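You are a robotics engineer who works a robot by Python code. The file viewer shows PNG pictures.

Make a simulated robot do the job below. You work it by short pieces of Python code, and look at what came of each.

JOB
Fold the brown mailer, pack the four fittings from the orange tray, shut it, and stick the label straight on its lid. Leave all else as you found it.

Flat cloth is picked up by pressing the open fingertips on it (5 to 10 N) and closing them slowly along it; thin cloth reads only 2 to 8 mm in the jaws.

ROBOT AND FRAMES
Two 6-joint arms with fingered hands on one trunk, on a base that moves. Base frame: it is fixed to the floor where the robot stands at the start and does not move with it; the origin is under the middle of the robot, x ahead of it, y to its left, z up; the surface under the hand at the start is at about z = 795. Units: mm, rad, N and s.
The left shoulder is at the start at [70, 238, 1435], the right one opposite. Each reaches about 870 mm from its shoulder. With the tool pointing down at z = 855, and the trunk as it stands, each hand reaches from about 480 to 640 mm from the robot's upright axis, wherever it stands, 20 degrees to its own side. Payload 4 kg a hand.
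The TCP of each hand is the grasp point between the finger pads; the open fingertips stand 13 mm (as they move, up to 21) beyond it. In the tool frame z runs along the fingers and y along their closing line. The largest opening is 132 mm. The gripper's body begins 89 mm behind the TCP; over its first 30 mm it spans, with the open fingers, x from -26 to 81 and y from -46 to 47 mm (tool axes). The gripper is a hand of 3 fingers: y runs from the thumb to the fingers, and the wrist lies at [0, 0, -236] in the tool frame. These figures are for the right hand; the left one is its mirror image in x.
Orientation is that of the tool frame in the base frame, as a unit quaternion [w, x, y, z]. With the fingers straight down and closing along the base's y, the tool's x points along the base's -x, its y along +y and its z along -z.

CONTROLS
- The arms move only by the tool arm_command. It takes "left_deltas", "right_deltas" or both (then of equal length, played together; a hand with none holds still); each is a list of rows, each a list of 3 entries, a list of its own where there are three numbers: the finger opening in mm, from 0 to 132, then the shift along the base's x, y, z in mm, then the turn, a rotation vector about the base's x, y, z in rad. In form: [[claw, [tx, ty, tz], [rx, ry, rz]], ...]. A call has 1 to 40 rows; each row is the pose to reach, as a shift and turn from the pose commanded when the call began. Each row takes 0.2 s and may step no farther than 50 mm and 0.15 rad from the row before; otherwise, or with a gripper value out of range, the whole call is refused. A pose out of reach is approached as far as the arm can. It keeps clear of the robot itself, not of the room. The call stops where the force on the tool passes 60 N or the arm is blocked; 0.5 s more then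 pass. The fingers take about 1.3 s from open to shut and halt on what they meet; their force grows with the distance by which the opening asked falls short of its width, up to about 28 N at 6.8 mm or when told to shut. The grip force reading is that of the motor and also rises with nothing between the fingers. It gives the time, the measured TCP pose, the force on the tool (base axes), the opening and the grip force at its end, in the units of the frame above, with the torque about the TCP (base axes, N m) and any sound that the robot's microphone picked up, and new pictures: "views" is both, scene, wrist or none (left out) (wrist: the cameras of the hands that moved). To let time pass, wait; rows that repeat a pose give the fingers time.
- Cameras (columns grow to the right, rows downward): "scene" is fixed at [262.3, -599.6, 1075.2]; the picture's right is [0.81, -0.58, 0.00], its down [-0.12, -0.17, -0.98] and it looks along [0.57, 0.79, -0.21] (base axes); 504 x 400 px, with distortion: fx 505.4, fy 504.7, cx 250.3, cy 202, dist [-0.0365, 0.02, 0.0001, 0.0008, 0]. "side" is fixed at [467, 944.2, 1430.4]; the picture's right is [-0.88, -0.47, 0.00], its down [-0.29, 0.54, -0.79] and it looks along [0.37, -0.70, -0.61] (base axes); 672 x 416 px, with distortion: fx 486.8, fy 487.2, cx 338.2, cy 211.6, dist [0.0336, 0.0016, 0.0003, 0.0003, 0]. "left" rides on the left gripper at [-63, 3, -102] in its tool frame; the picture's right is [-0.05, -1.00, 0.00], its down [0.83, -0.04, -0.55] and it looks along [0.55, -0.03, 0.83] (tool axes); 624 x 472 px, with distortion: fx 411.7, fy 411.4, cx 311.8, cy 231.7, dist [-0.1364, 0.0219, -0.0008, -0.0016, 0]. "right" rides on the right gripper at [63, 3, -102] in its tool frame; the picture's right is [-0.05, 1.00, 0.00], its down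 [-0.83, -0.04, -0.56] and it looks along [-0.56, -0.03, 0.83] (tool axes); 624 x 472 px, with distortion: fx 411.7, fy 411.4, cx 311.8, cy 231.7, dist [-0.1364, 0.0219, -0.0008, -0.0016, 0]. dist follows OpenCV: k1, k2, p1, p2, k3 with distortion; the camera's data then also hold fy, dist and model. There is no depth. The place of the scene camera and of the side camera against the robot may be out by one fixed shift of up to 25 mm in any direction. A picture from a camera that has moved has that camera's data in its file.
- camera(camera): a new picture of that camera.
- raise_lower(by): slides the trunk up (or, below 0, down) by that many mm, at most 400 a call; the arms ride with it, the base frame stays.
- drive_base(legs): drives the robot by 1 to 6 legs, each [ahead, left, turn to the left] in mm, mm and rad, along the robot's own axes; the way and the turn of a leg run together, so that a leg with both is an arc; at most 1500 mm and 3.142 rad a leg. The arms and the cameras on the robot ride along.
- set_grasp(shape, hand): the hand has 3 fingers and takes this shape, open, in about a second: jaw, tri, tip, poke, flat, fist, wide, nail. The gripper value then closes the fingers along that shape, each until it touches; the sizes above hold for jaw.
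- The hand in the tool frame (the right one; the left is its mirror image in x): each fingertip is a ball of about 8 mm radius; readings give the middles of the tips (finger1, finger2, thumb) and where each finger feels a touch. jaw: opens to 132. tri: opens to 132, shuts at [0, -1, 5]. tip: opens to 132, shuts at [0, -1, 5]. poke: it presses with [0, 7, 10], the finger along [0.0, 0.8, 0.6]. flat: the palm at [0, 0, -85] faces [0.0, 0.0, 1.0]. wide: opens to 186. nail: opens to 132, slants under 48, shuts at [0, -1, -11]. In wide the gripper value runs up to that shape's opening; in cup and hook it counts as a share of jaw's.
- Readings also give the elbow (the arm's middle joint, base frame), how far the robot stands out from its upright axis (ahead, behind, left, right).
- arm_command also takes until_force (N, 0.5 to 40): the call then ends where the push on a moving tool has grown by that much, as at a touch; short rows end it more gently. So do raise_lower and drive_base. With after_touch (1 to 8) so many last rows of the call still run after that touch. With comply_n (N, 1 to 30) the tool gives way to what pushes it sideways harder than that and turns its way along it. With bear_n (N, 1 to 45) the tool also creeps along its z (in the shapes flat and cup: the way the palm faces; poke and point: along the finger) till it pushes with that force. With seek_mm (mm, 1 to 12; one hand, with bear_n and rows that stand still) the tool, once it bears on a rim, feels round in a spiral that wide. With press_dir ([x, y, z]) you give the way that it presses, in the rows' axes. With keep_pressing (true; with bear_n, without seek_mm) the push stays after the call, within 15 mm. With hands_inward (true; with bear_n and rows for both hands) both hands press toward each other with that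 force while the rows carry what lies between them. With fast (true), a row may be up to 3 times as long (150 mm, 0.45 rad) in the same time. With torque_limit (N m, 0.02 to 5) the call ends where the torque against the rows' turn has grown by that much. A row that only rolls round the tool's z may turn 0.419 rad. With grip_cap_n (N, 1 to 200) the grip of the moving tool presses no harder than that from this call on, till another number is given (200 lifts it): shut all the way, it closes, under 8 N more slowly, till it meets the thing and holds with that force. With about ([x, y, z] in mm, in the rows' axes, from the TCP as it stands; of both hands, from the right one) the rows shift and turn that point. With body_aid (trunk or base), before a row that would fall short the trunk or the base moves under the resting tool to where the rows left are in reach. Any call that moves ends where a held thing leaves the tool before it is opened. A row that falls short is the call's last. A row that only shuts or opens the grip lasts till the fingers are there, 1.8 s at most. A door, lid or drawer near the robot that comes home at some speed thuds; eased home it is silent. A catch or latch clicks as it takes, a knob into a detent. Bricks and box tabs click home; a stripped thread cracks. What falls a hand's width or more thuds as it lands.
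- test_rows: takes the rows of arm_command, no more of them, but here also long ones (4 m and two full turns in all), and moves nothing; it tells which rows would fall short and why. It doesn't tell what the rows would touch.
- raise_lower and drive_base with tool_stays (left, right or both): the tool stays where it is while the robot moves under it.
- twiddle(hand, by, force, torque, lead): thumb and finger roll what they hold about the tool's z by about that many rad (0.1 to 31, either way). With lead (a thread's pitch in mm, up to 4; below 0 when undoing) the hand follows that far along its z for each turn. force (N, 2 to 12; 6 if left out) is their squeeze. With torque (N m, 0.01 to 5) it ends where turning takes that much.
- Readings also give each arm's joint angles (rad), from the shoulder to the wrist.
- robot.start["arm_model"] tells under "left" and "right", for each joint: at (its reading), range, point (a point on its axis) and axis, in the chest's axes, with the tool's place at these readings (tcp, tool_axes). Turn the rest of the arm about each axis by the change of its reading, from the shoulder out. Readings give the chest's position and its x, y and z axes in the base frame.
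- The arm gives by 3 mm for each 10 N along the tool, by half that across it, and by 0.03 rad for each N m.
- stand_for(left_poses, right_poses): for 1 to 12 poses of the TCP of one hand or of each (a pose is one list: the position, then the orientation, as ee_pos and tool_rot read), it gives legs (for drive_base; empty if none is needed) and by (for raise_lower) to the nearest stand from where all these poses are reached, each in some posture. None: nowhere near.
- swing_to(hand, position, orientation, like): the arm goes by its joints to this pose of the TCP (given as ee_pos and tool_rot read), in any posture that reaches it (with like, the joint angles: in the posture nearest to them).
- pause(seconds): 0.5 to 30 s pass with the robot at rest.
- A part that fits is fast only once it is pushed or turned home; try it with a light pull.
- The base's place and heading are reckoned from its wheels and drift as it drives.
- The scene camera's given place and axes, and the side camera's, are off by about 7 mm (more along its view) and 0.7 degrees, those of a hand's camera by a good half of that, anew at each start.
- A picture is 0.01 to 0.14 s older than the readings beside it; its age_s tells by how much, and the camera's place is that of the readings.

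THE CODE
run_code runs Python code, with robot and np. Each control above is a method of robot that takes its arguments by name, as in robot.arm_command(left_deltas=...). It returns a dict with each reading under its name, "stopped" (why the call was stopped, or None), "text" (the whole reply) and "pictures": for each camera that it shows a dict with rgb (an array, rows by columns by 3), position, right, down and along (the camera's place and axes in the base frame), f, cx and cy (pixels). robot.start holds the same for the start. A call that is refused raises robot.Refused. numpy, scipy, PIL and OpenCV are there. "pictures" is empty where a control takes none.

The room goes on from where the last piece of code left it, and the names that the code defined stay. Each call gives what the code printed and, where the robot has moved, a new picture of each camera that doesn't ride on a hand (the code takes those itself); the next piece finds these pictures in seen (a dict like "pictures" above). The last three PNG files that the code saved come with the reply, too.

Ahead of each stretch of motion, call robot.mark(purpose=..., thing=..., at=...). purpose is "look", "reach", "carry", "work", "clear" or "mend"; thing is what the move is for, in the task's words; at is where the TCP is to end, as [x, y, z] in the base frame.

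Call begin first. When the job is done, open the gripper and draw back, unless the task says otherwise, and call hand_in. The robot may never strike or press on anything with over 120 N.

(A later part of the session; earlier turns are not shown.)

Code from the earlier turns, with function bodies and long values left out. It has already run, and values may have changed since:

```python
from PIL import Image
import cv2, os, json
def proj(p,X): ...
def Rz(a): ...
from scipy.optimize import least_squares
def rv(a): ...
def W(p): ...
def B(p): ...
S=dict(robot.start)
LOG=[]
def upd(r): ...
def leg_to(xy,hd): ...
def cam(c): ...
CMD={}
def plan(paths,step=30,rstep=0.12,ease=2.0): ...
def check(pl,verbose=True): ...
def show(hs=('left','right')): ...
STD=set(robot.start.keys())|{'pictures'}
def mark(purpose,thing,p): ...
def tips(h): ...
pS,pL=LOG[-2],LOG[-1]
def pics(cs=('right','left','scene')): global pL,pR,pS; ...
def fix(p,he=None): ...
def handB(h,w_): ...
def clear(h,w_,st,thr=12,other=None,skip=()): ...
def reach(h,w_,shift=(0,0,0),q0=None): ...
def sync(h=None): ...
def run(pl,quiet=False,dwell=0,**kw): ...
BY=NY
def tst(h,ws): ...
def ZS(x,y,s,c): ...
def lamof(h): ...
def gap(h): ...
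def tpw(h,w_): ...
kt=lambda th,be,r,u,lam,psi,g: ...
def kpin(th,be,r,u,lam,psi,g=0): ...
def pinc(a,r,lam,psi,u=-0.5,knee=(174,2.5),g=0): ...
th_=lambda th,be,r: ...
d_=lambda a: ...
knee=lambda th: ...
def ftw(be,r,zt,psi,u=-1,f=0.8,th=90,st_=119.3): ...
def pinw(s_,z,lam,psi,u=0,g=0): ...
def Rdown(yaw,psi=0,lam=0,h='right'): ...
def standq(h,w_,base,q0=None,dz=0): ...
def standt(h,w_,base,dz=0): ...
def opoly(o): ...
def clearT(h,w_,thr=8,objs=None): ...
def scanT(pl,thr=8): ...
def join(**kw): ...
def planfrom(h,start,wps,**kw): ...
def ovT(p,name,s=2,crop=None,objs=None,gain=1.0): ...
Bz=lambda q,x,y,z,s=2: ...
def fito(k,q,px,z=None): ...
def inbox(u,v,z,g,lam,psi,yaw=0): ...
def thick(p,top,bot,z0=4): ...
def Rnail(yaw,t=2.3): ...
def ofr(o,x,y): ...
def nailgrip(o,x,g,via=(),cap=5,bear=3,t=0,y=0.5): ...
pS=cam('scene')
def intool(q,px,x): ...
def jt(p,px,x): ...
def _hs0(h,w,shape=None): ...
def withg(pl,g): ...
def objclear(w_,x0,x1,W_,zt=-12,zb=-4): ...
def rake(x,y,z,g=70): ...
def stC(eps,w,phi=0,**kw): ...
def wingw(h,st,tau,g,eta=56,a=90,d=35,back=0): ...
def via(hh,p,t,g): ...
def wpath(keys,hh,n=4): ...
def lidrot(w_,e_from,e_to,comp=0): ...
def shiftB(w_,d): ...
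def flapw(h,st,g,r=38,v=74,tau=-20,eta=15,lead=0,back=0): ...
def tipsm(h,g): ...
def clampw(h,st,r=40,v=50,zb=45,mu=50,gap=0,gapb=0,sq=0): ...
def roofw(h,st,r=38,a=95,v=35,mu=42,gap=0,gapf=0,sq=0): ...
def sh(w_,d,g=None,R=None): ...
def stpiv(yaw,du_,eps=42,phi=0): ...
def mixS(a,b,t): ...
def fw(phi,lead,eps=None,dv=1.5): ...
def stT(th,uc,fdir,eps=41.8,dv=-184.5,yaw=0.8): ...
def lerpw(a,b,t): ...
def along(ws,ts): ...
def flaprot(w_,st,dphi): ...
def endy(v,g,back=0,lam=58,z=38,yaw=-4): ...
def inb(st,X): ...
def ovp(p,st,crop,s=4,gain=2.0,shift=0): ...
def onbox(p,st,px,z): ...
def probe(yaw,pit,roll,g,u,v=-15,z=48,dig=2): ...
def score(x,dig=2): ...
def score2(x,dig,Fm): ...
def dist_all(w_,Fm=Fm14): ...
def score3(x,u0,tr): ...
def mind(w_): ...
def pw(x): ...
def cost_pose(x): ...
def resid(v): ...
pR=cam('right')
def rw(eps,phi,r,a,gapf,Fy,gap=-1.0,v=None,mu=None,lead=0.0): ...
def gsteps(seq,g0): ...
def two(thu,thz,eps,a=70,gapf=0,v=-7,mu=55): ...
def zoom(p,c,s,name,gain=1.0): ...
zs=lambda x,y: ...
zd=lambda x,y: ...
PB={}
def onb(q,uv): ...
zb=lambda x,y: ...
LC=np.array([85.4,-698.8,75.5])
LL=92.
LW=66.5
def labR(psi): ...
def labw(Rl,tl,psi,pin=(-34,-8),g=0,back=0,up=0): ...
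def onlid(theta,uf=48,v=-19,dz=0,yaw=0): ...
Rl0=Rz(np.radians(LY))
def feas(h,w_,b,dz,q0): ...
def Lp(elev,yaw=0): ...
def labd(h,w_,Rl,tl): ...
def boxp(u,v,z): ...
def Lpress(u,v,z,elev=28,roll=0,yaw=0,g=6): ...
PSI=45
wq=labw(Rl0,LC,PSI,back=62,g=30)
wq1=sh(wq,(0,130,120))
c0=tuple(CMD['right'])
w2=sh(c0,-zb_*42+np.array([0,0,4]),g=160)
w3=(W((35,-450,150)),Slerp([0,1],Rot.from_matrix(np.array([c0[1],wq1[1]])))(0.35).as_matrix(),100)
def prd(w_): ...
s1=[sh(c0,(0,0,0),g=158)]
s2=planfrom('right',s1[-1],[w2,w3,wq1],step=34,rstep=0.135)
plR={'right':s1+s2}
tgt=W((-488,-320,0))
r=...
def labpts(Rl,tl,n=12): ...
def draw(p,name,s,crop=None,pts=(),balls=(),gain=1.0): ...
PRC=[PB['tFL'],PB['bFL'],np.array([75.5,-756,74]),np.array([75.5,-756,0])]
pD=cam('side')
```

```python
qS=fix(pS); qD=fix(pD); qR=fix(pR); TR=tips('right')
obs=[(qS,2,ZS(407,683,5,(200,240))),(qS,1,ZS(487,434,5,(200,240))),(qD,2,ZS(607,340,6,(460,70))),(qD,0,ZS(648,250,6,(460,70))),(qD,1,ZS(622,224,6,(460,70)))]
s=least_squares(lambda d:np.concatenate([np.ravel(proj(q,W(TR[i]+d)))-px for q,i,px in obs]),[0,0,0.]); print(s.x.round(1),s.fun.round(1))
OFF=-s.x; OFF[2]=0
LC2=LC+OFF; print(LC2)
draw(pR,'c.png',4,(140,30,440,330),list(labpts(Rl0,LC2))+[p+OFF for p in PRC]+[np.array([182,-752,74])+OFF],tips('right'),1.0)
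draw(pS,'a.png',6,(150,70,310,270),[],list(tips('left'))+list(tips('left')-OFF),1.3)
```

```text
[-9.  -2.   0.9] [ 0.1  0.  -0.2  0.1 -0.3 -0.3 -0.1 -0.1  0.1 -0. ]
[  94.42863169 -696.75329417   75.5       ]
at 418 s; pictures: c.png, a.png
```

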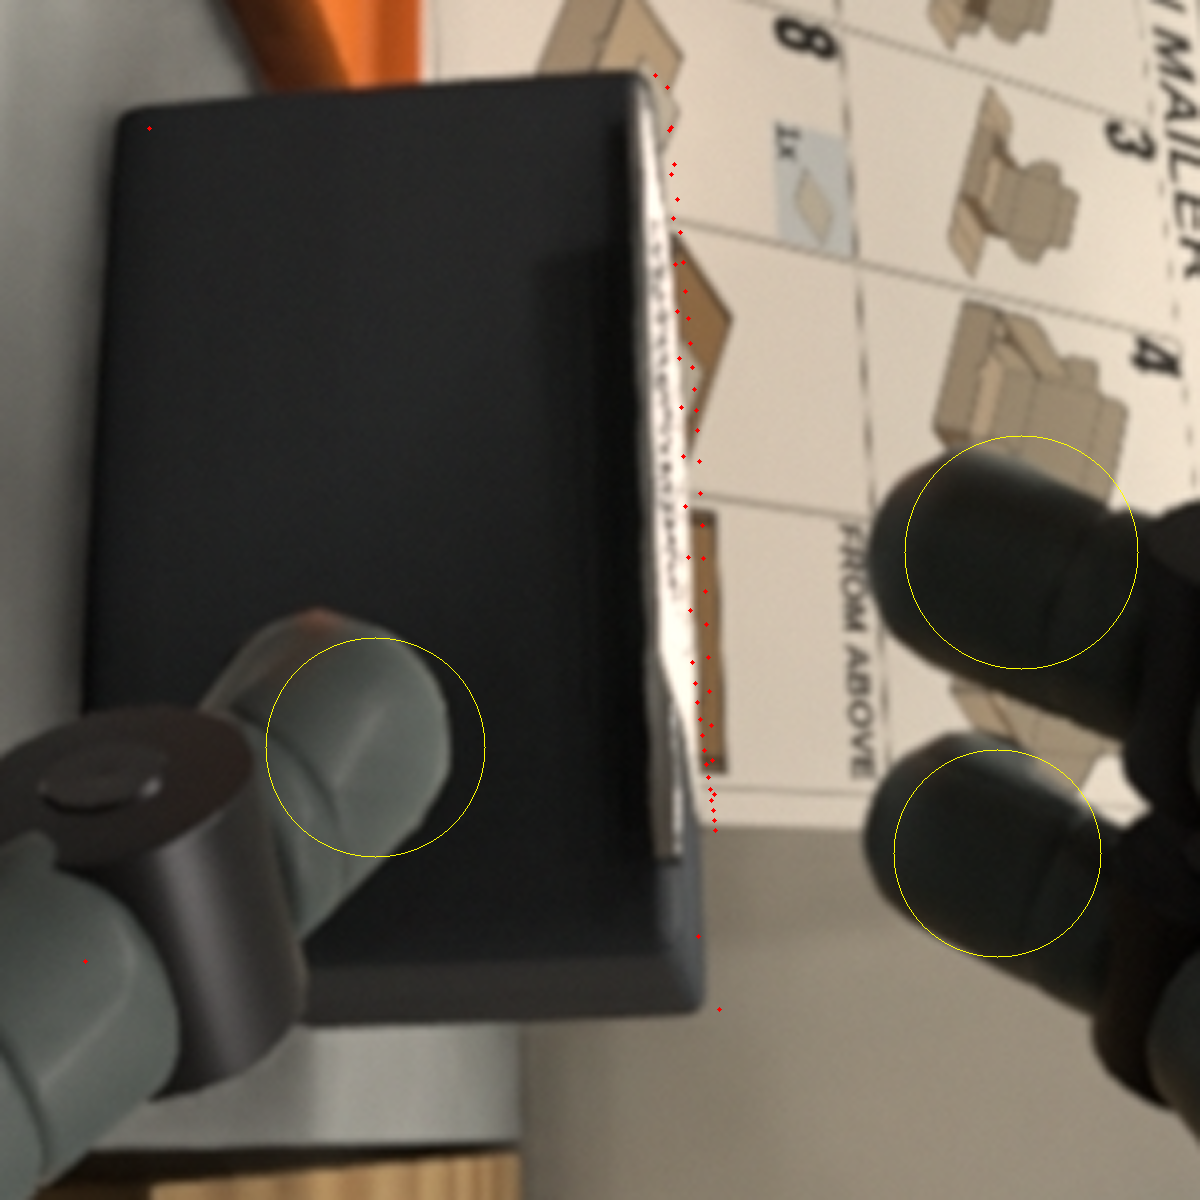

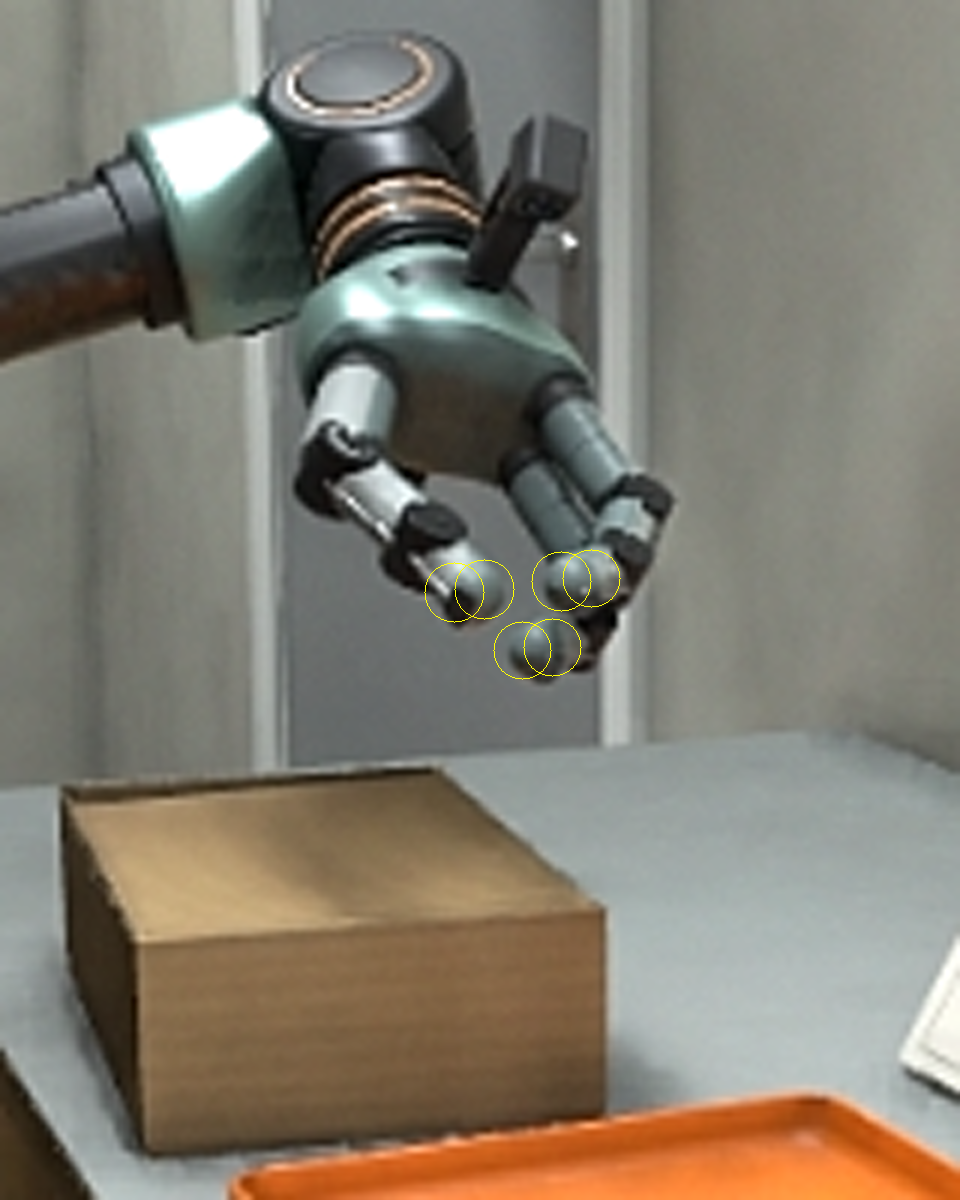

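```python
seenS=set()
for i,p in enumerate(LOG):
    s_=p.get('S',{})
    for h in ('left','right'):
        if h+'_shape' in s_:
            key=(h,s_[h+'_shape'],round(s_[h+'_grip_width']/3))
            if key not in seenS and (s_[h+'_grip_width']<7 or s_[h+'_shape'] not in('jaw','wide')):
                seenS.add(key); print(i,p['name'],h,s_[h+'_shape'],s_[h+'_grip_width'],s_[h+'_grasp_force'],s_[h+'_fingertips'],s_.get(h+'_touch'))
```

```text
3 left left jaw 0.0 27.9 [[-11.3, 0.3, 3.7], [11.2, -0.6, 3.4], [-0.1, -1.6, 0.3]] None
6 right right jaw 2.7 0.1 [[11.3, 9.4, 5.9], [-13.1, 9.9, 4.8], [0.4, -10.1, 3.2]] None
34 right left jaw 2.8 0.2 [[-11.8, 9.2, 5.0], [12.5, 8.7, 5.2], [-0.2, -10.0, 3.6]] [[-11.2, 3.2, 11.1], None, [-0.5, -2.2, 5.2]]
34 right right jaw 5.9 27.9 [[12.5, 4.9, 2.0], [-12.3, 4.2, 4.2], [0.7, -8.8, 2.4]] [[11.6, 0.4, 2.0], [-11.1, -1.6, 4.3], [-0.2, -3.5, 1.8]]
256 right right nail 131.8 0.1 [[11.8, 73.8, 4.9], [-12.0, 74.3, 5.2], [0.7, -75.4, 3.8]] [[12.3, 38.2, 5.4], [-12.1, 37.4, 5.5], [2.5, -45.5, 7.4]]
260 right right nail 55.4 0.0 [[12.7, 34.2, -9.0], [-11.8, 32.3, -9.0], [-0.3, -37.5, -6.4]] [[12.3, 38.2, 5.4], [-12.1, 37.4, 5.5], [2.5, -45.5, 7.4]]
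262 right right nail 48.7 0.1 [[12.0, 32.0, -11.0], [-12.0, 31.4, -10.7], [0.1, -34.8, -8.5]] [[12.3, 38.2, 5.4], [-12.1, 37.4, 5.5], [2.5, -45.5, 7.4]]
264 right right nail 40.9 4.7 [[12.4, 27.5, -11.2], [-11.9, 27.8, -11.4], [-0.8, -29.1, -12.0]] [[10.9, 21.6, -7.8], [-11.3, 21.9, -8.3], [-0.4, -21.2, -10.6]]
273 right right nail 23.8 5.0 [[12.1, 18.1, -10.5], [-12.4, 17.9, -11.2], [0.0, -22.5, -12.0]] [[11.6, 12.0, -11.0], [-10.8, 12.1, -11.4], [0.1, -15.9, -10.8]]
275 right right nail 70.0 0.1 [[12.0, 42.5, 3.6], [-11.2, 43.4, 3.7], [-0.3, -44.5, 1.5]] [[12.3, 11.6, -10.4], [-11.6, 12.0, -10.8], [-0.2, -18.1, -8.1]]
280 right right nail 32.1 4.0 [[11.7, 22.9, -11.6], [-11.6, 22.4, -10.6], [0.5, -25.8, -11.9]] [[13.5, 53.7, 0.7], None, None]
281 right right nail 15.4 5.0 [[12.6, 15.2, -11.5], [-12.1, 14.8, -11.5], [0.4, -16.8, -12.8]] [[11.7, 9.0, -10.8], [-10.5, 7.4, -11.9], [0.3, -10.1, -12.5]]
292 right left wide 1.4 20.2 [[-12.0, 6.7, 5.6], [12.4, 6.4, 5.4], [0.0, -7.7, 3.2]] [[-12.3, 1.7, 2.8], [11.8, 1.6, 3.3], [-0.4, -3.1, 5.4]]
292 right right jaw 0.5 20.5 [[12.1, 7.3, 4.8], [-11.3, 6.9, 5.0], [0.3, -8.1, 3.3]] [[11.9, 1.9, 2.5], [-10.6, 2.1, 3.2], [-0.3, -1.8, 5.4]]
at 418 s; pictures: none, as the robot has not moved
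```

```python
for psi in (28,35):
    Rl,tl=onlid(26); wpz=labw(Rl,tl,psi,pin=(-35,-10))
    for el in (24,):
        wl=Lpress(42,-5,76,elev=el,roll=-18)
        print(psi,el,clear('left',wl,stC(0,90,90),15,wpz),clear('right',wpz,stC(0,90,90),15),labd('left',wl,Rl,tl))
        for b in [(-500,-130,0),(-500,-110,0),(-500,-60,-6),(-500,-40,-6),(-500,0,-12),(-500,20,-12)]:
            qr=standq('right',wpz,b,[0,-0.1,0,2,0.9,-1.2,-0.6],0); ql=standq('left',wl,b,[0.5,-0.08,0,1.44,0.92,-1.7,0.15],0)
            print('   ',b,qr,ql,standt('right',wpz,b,0),standt('left',wl,b,0))
    wg=labw(Rz(np.radians(3.2)),LC2,psi,pin=(-35,-10),g=30); print(reach('right',wg),tst('right',[wg]),prd(sh(wg,-OFF)))
```

```text
28 24 {'Bk': (7, 'f2_1'), 'lid': (3, 'f2_0tip')} {'F': (13, 'th_2'), 'lid': (14, 'th_1'), 'flap': (15, 'th_1')} {'f1_0tip': 21.0, 'f2_0tip': -1.0, 'th_0tip': 5.5, 'body': 66.5, 'block': 93.8, 'cam': 112.3}
    (-500, -130, 0) ([-0.22, -0.28, 0.0, 2.05, 0.47, -0.87, -0.58], 0, 0.12) ([0.73, -0.15, 0.0, 0.77, 1.05, -1.5, 0.27], 0, 0.25) BODY ok
    (-500, -110, 0) ([-0.21, -0.18, 0.0, 2.06, 0.52, -0.87, -0.52], 0, 0.22) ([0.75, -0.18, 0.0, 0.73, 1.03, -1.47, 0.27], 0, 0.22) ok ok
    (-500, -60, -6) ([-0.13, -0.11, 0.0, 1.99, 0.64, -0.92, -0.56], 0, 0.3) ([0.67, -0.17, 0.0, 0.87, 1.02, -1.42, 0.35], 0, 0.24) ok ok
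    (-500, -40, -6) ([-0.12, -0.01, 0.0, 1.99, 0.69, -0.9, -0.52], 0, 0.39) ([0.7, -0.2, 0.0, 0.82, 1.0, -1.39, 0.35], 0, 0.2) ok ok
    (-500, 0, -12) ([-0.03, -0.02, 0.0, 1.89, 0.78, -0.97, -0.61], 0, 0.38) ([0.64, -0.16, 0.0, 0.93, 1.01, -1.34, 0.42], 0, 0.24) ok ok
    (-500, 20, -12) ([-0.02, 0.06, 0.0, 1.88, 0.84, -0.95, -0.59], 0, 0.46) ([0.67, -0.19, 0.0, 0.87, 0.99, -1.31, 0.4], 0, 0.21) ok ok
([-0.15, 0.69, 0.0, 1.3, 2.67, -0.79, -2.07], 0, np.float64(0.19)) ok ('printer', 12, 'th_0tip', 'bar', 15, 'th_0tip', 'low', 16)
35 24 {'Bk': (7, 'f2_1'), 'lid': (3, 'f2_0tip')} {'F': (10, 'th_2'), 'lid': (12, 'th_1'), 'flap': (12, 'th_2')} {'f1_0tip': 21.0, 'f2_0tip': -1.0, 'th_0tip': 5.5, 'body': 66.5, 'block': 93.8, 'cam': 112.3}
    (-500, -130, 0) ([-0.17, -0.14, 0.0, 2.01, 0.68, -0.9, -0.59], 0, 0.26) ([0.73, -0.15, 0.0, 0.77, 1.05, -1.5, 0.27], 0, 0.25) ok ok
    (-500, -110, 0) ([-0.17, -0.04, 0.0, 2.01, 0.74, -0.88, -0.54], 0, 0.36) ([0.75, -0.18, 0.0, 0.73, 1.03, -1.47, 0.27], 0, 0.22) ok ok
    (-500, -60, -6) ([-0.09, 0.01, 0.0, 1.93, 0.85, -0.94, -0.61], 0, 0.41) ([0.67, -0.17, 0.0, 0.87, 1.02, -1.42, 0.35], 0, 0.24) ok ok
    (-500, -40, -6) ([-0.08, 0.09, 0.0, 1.92, 0.92, -0.92, -0.59], 0, 0.49) ([0.7, -0.2, 0.0, 0.82, 1.0, -1.39, 0.35], 0, 0.2) ok ok
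    (-500, 0, -12) ([0.02, 0.07, 0.0, 1.82, 0.98, -1.0, -0.68], 0, 0.47) ([0.64, -0.16, 0.0, 0.93, 1.01, -1.34, 0.42], 0, 0.24) ok ok
    (-500, 20, -12) ([0.03, 0.14, 0.0, 1.8, 1.05, -0.99, -0.68], 0, 0.54) ([0.67, -0.19, 0.0, 0.87, 0.99, -1.31, 0.4], 0, 0.21) ok ok
([-0.05, 0.69, 0.0, 1.17, 2.56, -0.98, -2.0], 0, np.float64(0.3)) ok ('printer', 12, 'th_0tip', 'bar', 15, 'th_0tip', 'low', 16)
at 418 s; pictures: scene, side
```

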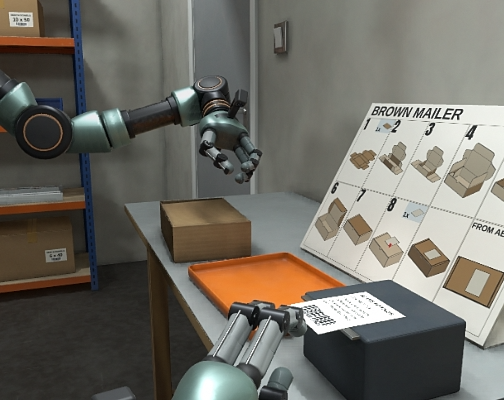

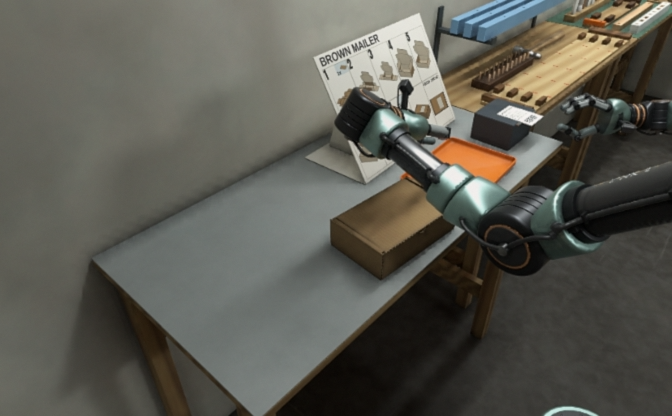

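```python
PSI=30; PIN=(-34,-6); Rl2=Rz(np.radians(3.2)); LC2[2]=75.2
wg=labw(Rl2,LC2,PSI,pin=PIN,g=14); wa=labw(Rl2,LC2,PSI,pin=PIN,back=25,g=22)
pl=plan({'right':[wa,wg]},step=18,rstep=0.08); check(pl)
print([prd(sh(w_,-OFF))[4] for w_ in pl['right']],B(wg[0]))
mark('reach','label',B(wg[0]))
r=run(pl,dwell=1,grip_cap_n=4)
pics(); pD=cam('side')
draw(pS,'a.png',6,(230,250,430,400),[],tips('right')-OFF,1.0)
draw(pR,'c.png',2,None,[],[],1.2)
draw(pD,'b.png',7,(460,70,630,180),[],tips('right')-OFF,1.2)
```

```text
right rows 7 min margin 0.14 at 3, err 0.0, max dq 0.14 q [-0.12  0.69  0.    1.28  2.63 -0.84 -2.04]
[55, 49, 41, 31, 20, 12, 9] [  57.21848819 -706.99639179   75.2       ]
t 420.1
right B [  57.  -706.    73.5] cmd [  57.2 -707.    75.2] z [ 0.84  0.55 -0.  ] F [ 1.  -0.2  0. ] w 13.8 gf 0.0
at 420 s; pictures: scene, side, a.png, c.png, b.png
```

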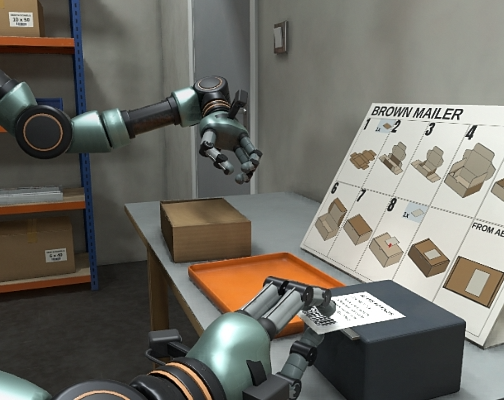

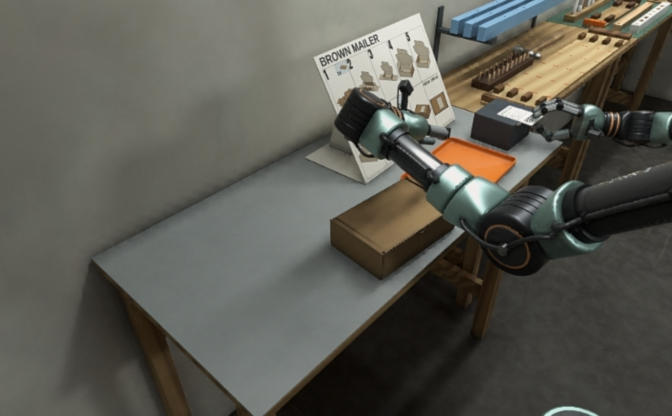

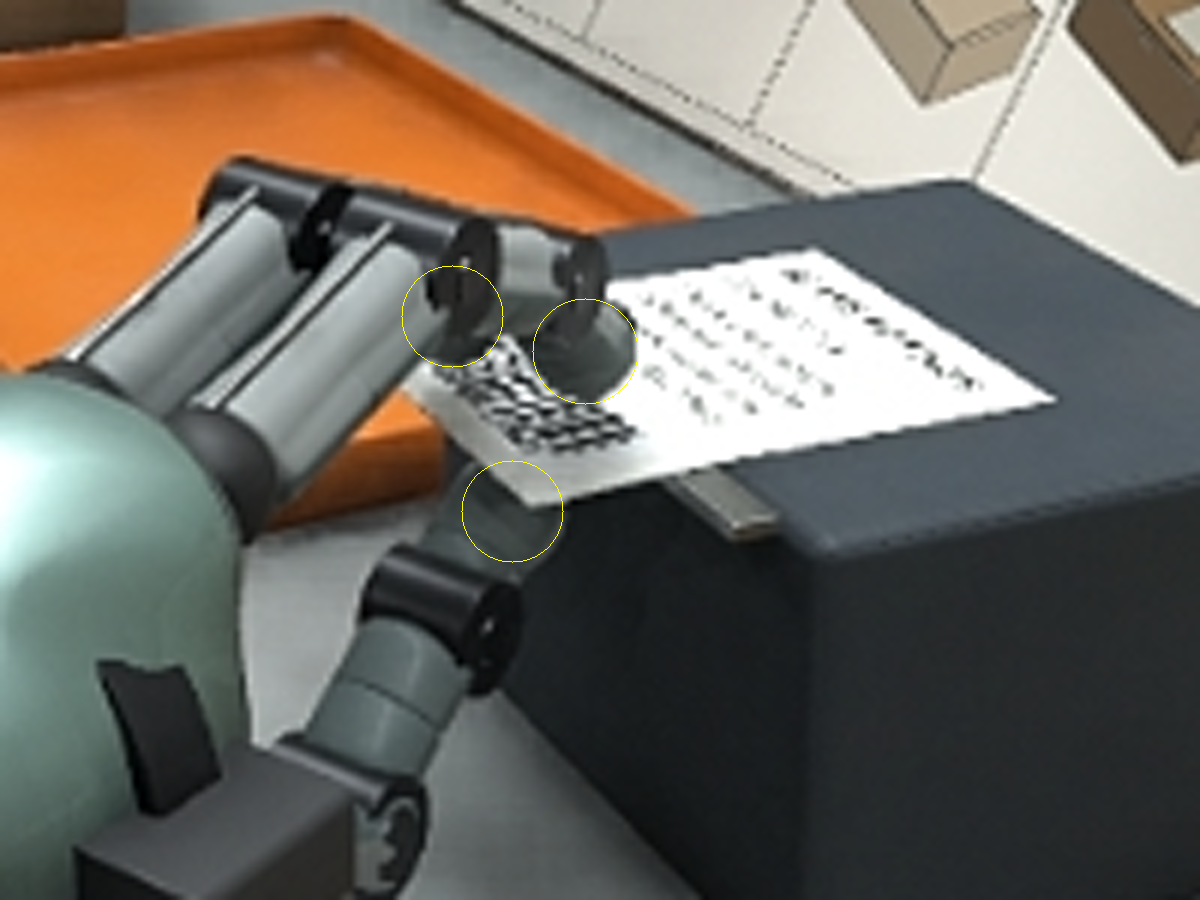

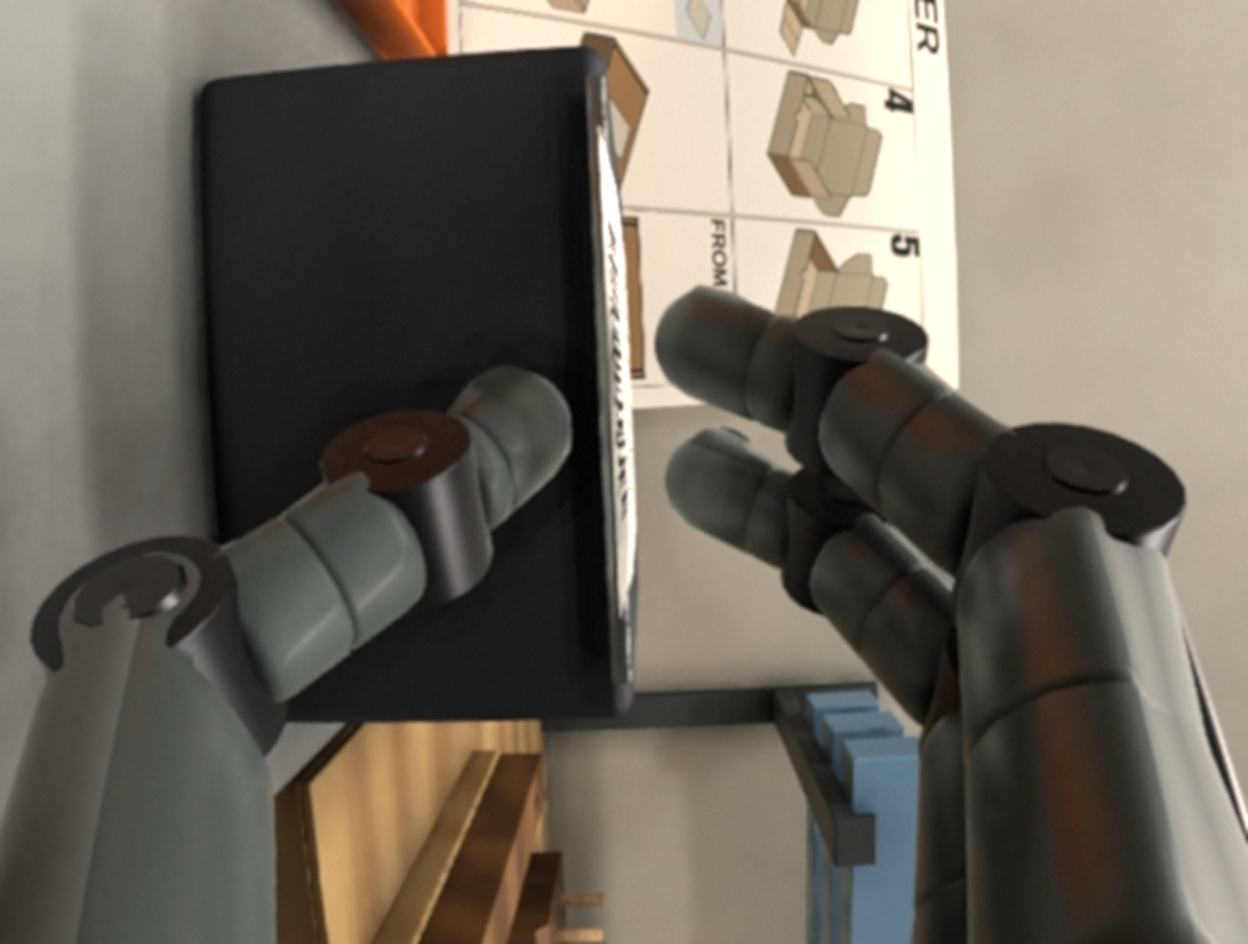

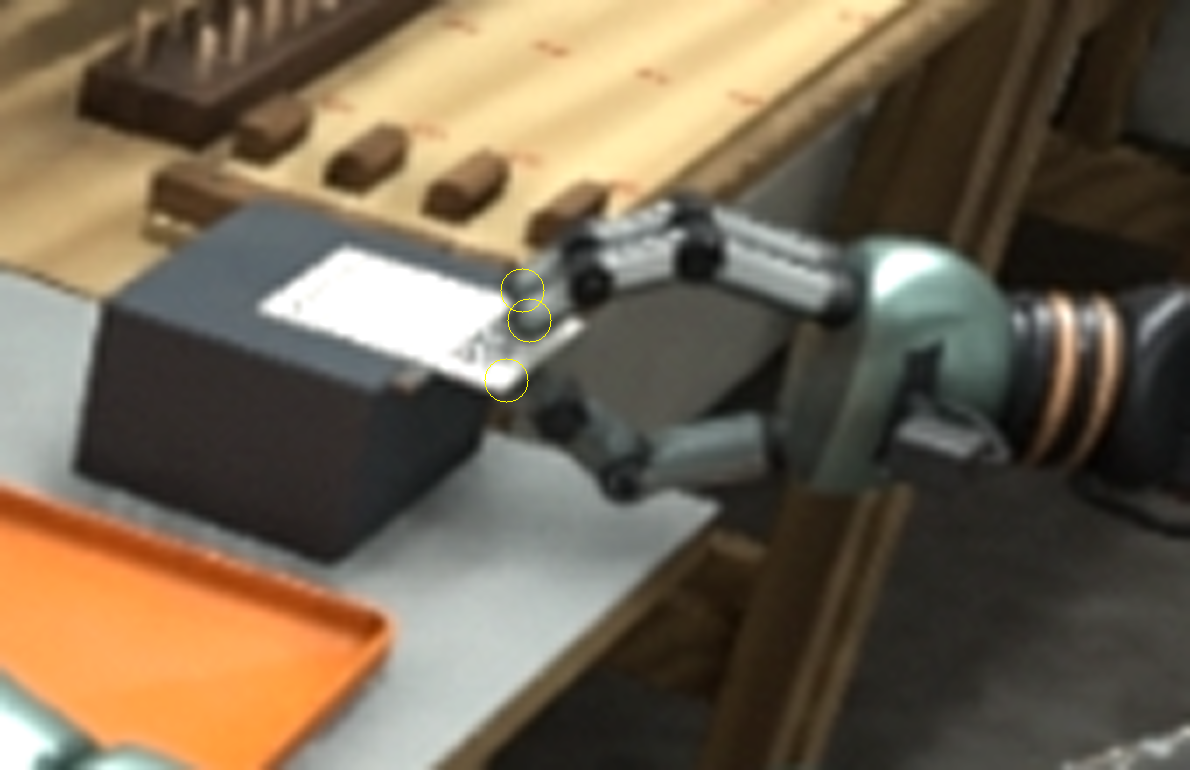

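```python
mark('reach','label',B(wg[0]))
r=upd(robot.arm_command(right_deltas=[[0,[0,0,0],[0,0,0]]],grip_cap_n=4)); CMD['right'][2]=0; sync(); show(['right']); print(r['stopped'],r.get('right_touch'),S['right_fingertips'],S['time_s'])
pics(); pD=cam('side')
draw(pS,'a.png',6,(230,250,430,400),[],[],1.0)
draw(pR,'c.png',2,None,[],[],1.2)
```

```text
right B [  57.3 -705.6   73.5] cmd [  57.3 -705.6   73.5] z [ 0.84  0.55 -0.  ] F [-0.2  0.5  0.6] w 0.2 gf 3.8
None [[10.7, 1.6, 4.5], [-12.6, 2.0, 4.8], [0.1, 0.5, 3.6]] [[12.5, 7.9, 5.4], [-12.6, 8.2, 5.3], [0.2, -7.6, 3.9]] 421.2
at 421 s; pictures: scene, side, a.png, c.png
```

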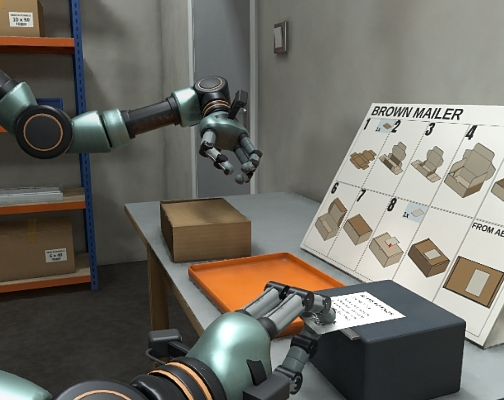

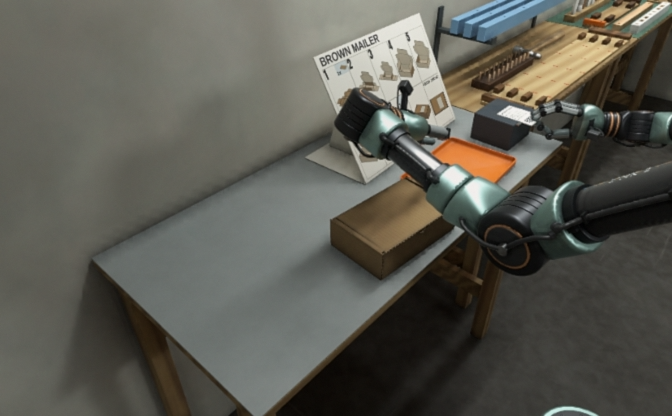

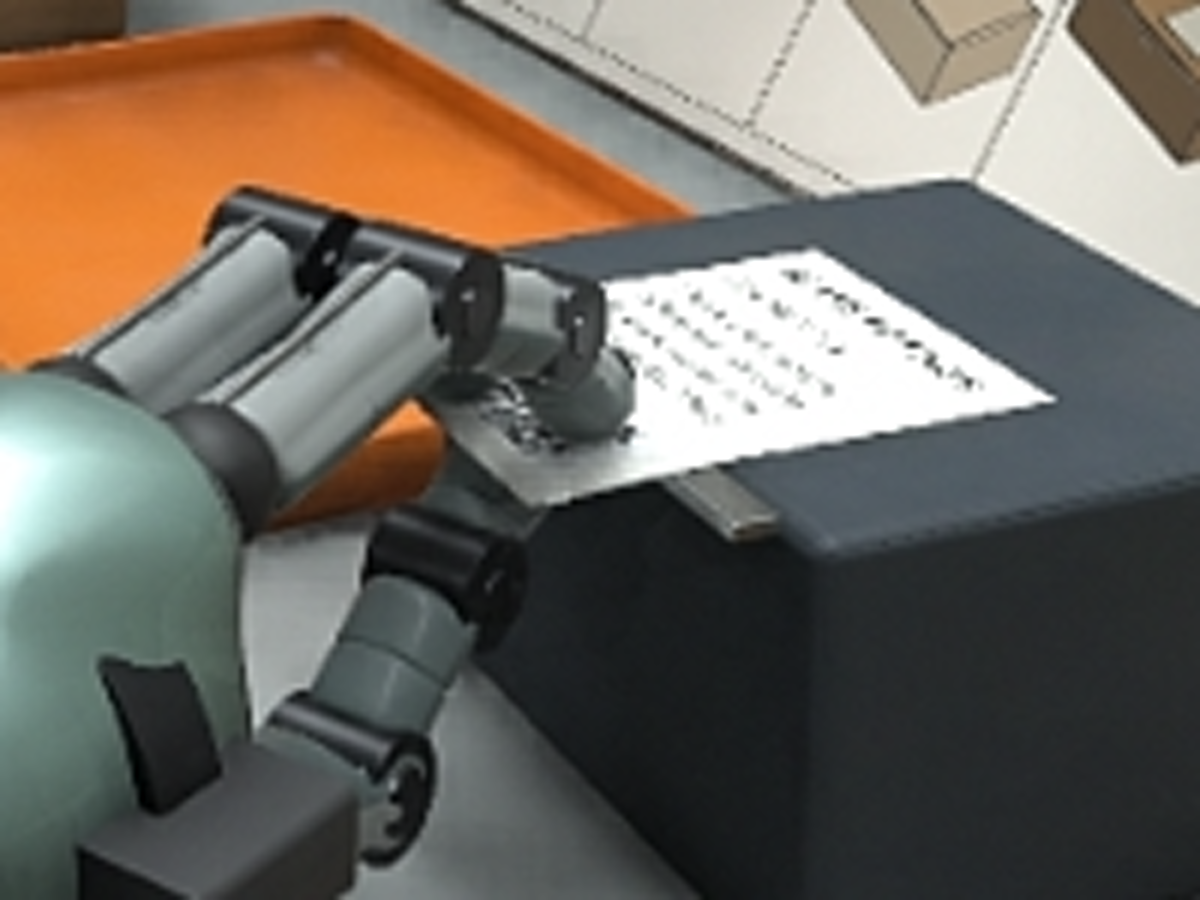

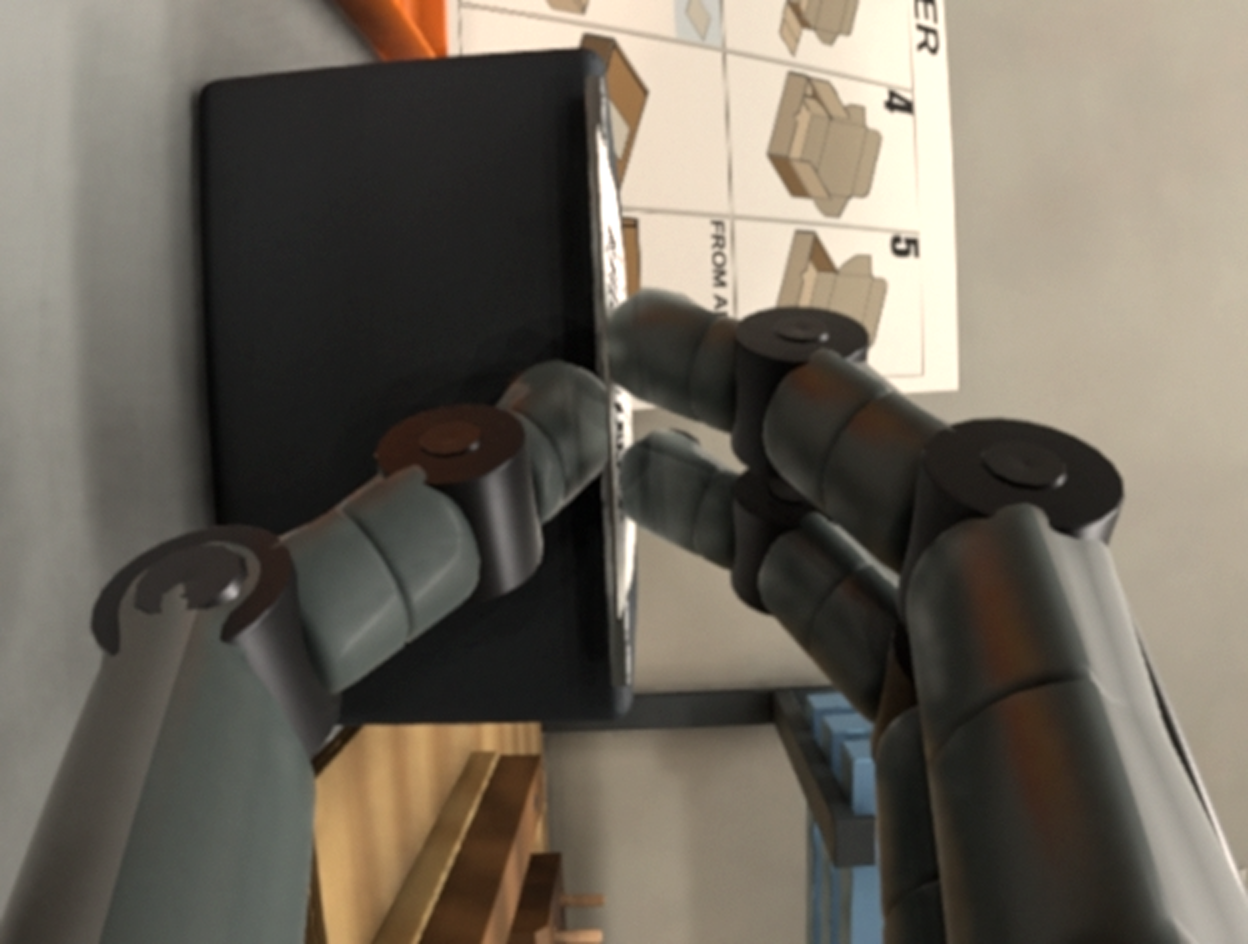

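```python
w0=tuple(CMD['right']); 
far0=LC2+Rl2@np.array([LL/2,0,0]); far0[2]=B(w0[0])[2]+1
def rotabout(w_,c,Rb,d=(0,0,0)):
    p=B(w_[0]); return (W(c+Rb@(p-c)+np.asarray(d,float)),Rz(BY)@Rb@Rz(BY).T@w_[1],w_[2])
seq=[rotabout(w0,far0,Rl2@rv([0,np.radians(a),0])@Rl2.T,(0,0,dz)) for a,dz in [(1.5,1),(4,2.5),(7.5,5),(11,9),(14,14),(16,19)]]
check({'right':seq})
mark('carry','label',B(seq[-1][0]))
r=run({'right':seq},until_force=6)
print(S['right_touch'],S['right_fingertips'])
pics(); pD=cam('side')
draw(pS,'a.png',6,(230,230,430,380),[],[],1.0)
draw(pR,'c.png',2,None,[],[],1.2)
draw(pD,'b.png',7,(460,60,630,170),[],[],1.2)
```

```text
right rows 6 min margin 0.25 at 0, err 0.0, max dq 0.13 q [-0.23  0.93  0.    1.58  2.39 -0.57 -1.45]
stopped: None {'right_touch': [[9.8, 1.2, 3.5], [-7.0, 2.5, 6.8], [1.9, 0.9, 5.1]]}
t 423.3
right B [  60.6 -705.6  114.5] cmd [  60.3 -705.5  115.6] z [ 0.81  0.54 -0.24] F [-0.3 -0.1 -0.5] w 0.2 gf 2.7
[[9.8, 1.2, 3.5], [-7.0, 2.5, 6.8], [1.9, 0.9, 5.1]] [[12.4, 6.4, 5.2], [-12.2, 6.8, 5.5], [0.9, -5.8, 3.4]]
at 423 s; pictures: scene, side, a.png, c.png, b.png
```

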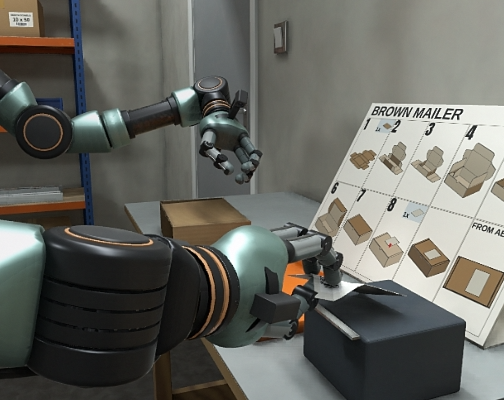

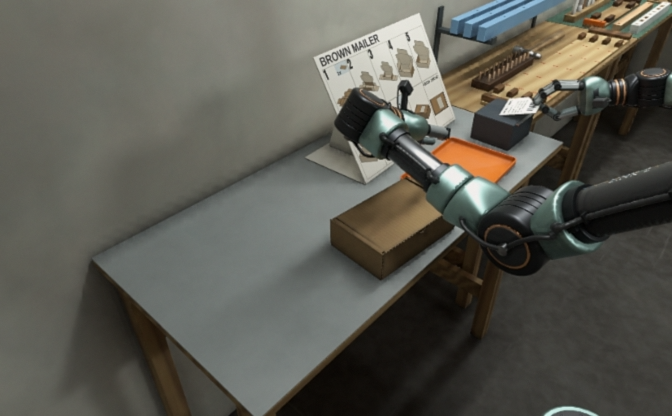

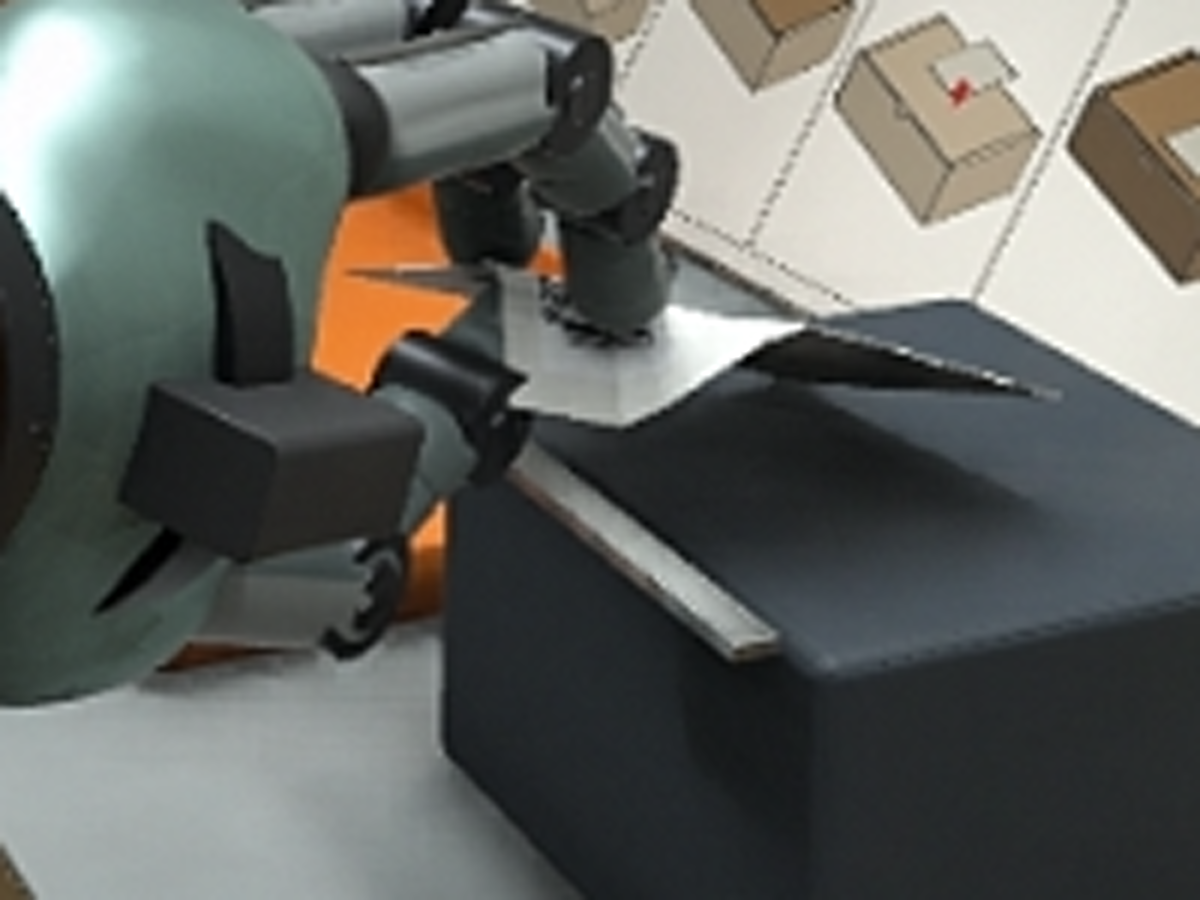

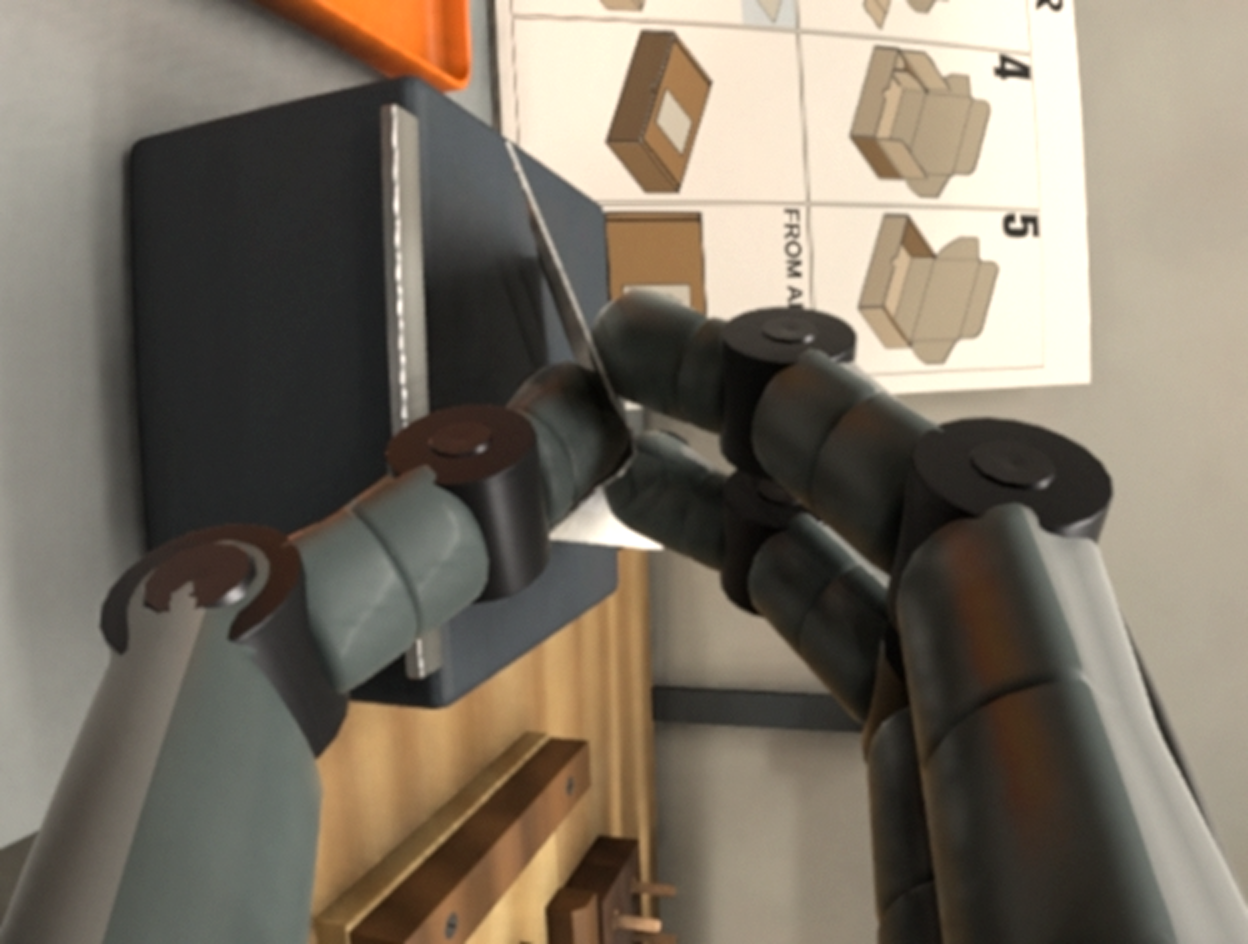

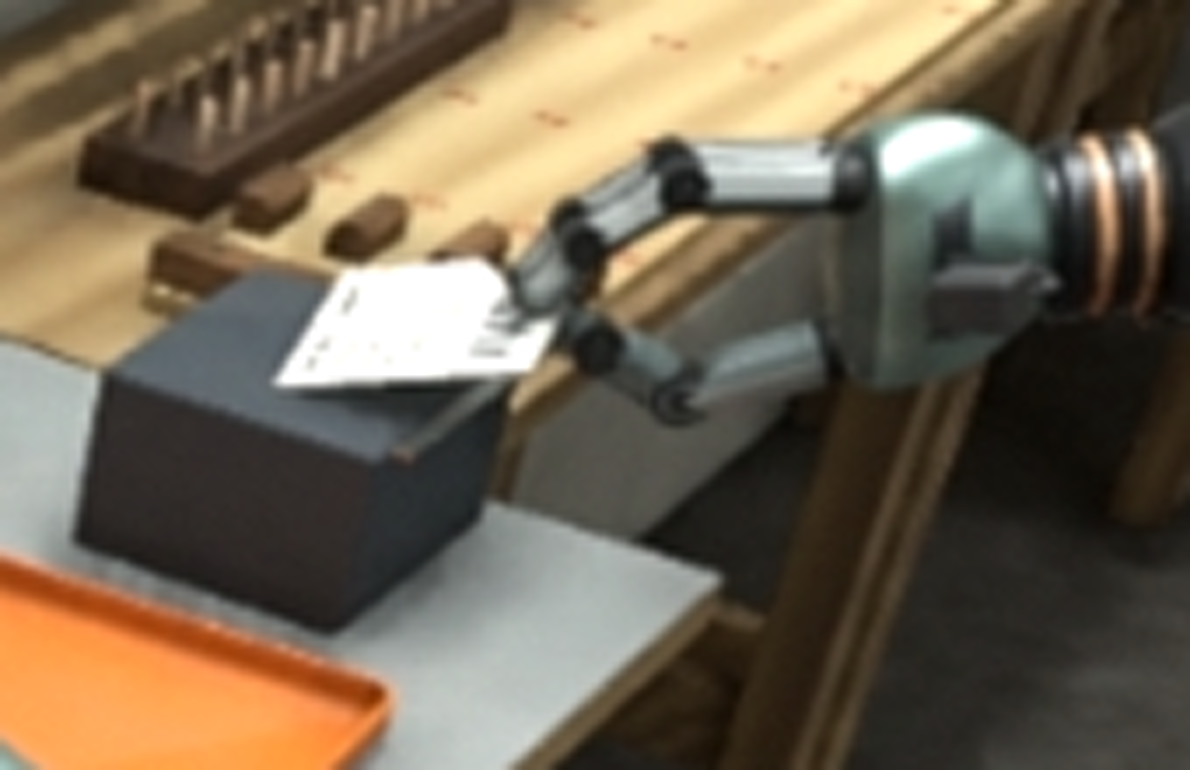

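```python
def avg(c,n=6):
    ps=[cam(c) for _ in range(n)]; p=dict(ps[-1]); p['rgb']=np.mean([np.asarray(q['rgb']).astype(float) for q in ps],0).astype(np.uint8); del LOG[-n:-1]; return p
pS=avg('scene'); pD=avg('side'); pR=avg('right')
draw(pS,'a.png',9,(280,250,420,340),[],[],1.2)
draw(pR,'c.png',4,(200,50,420,300),[],[],1.8)
draw(pD,'b.png',14,(485,80,565,135),[],[],1.0)
```

```text
at 423 s; pictures: a.png, c.png, b.png
```

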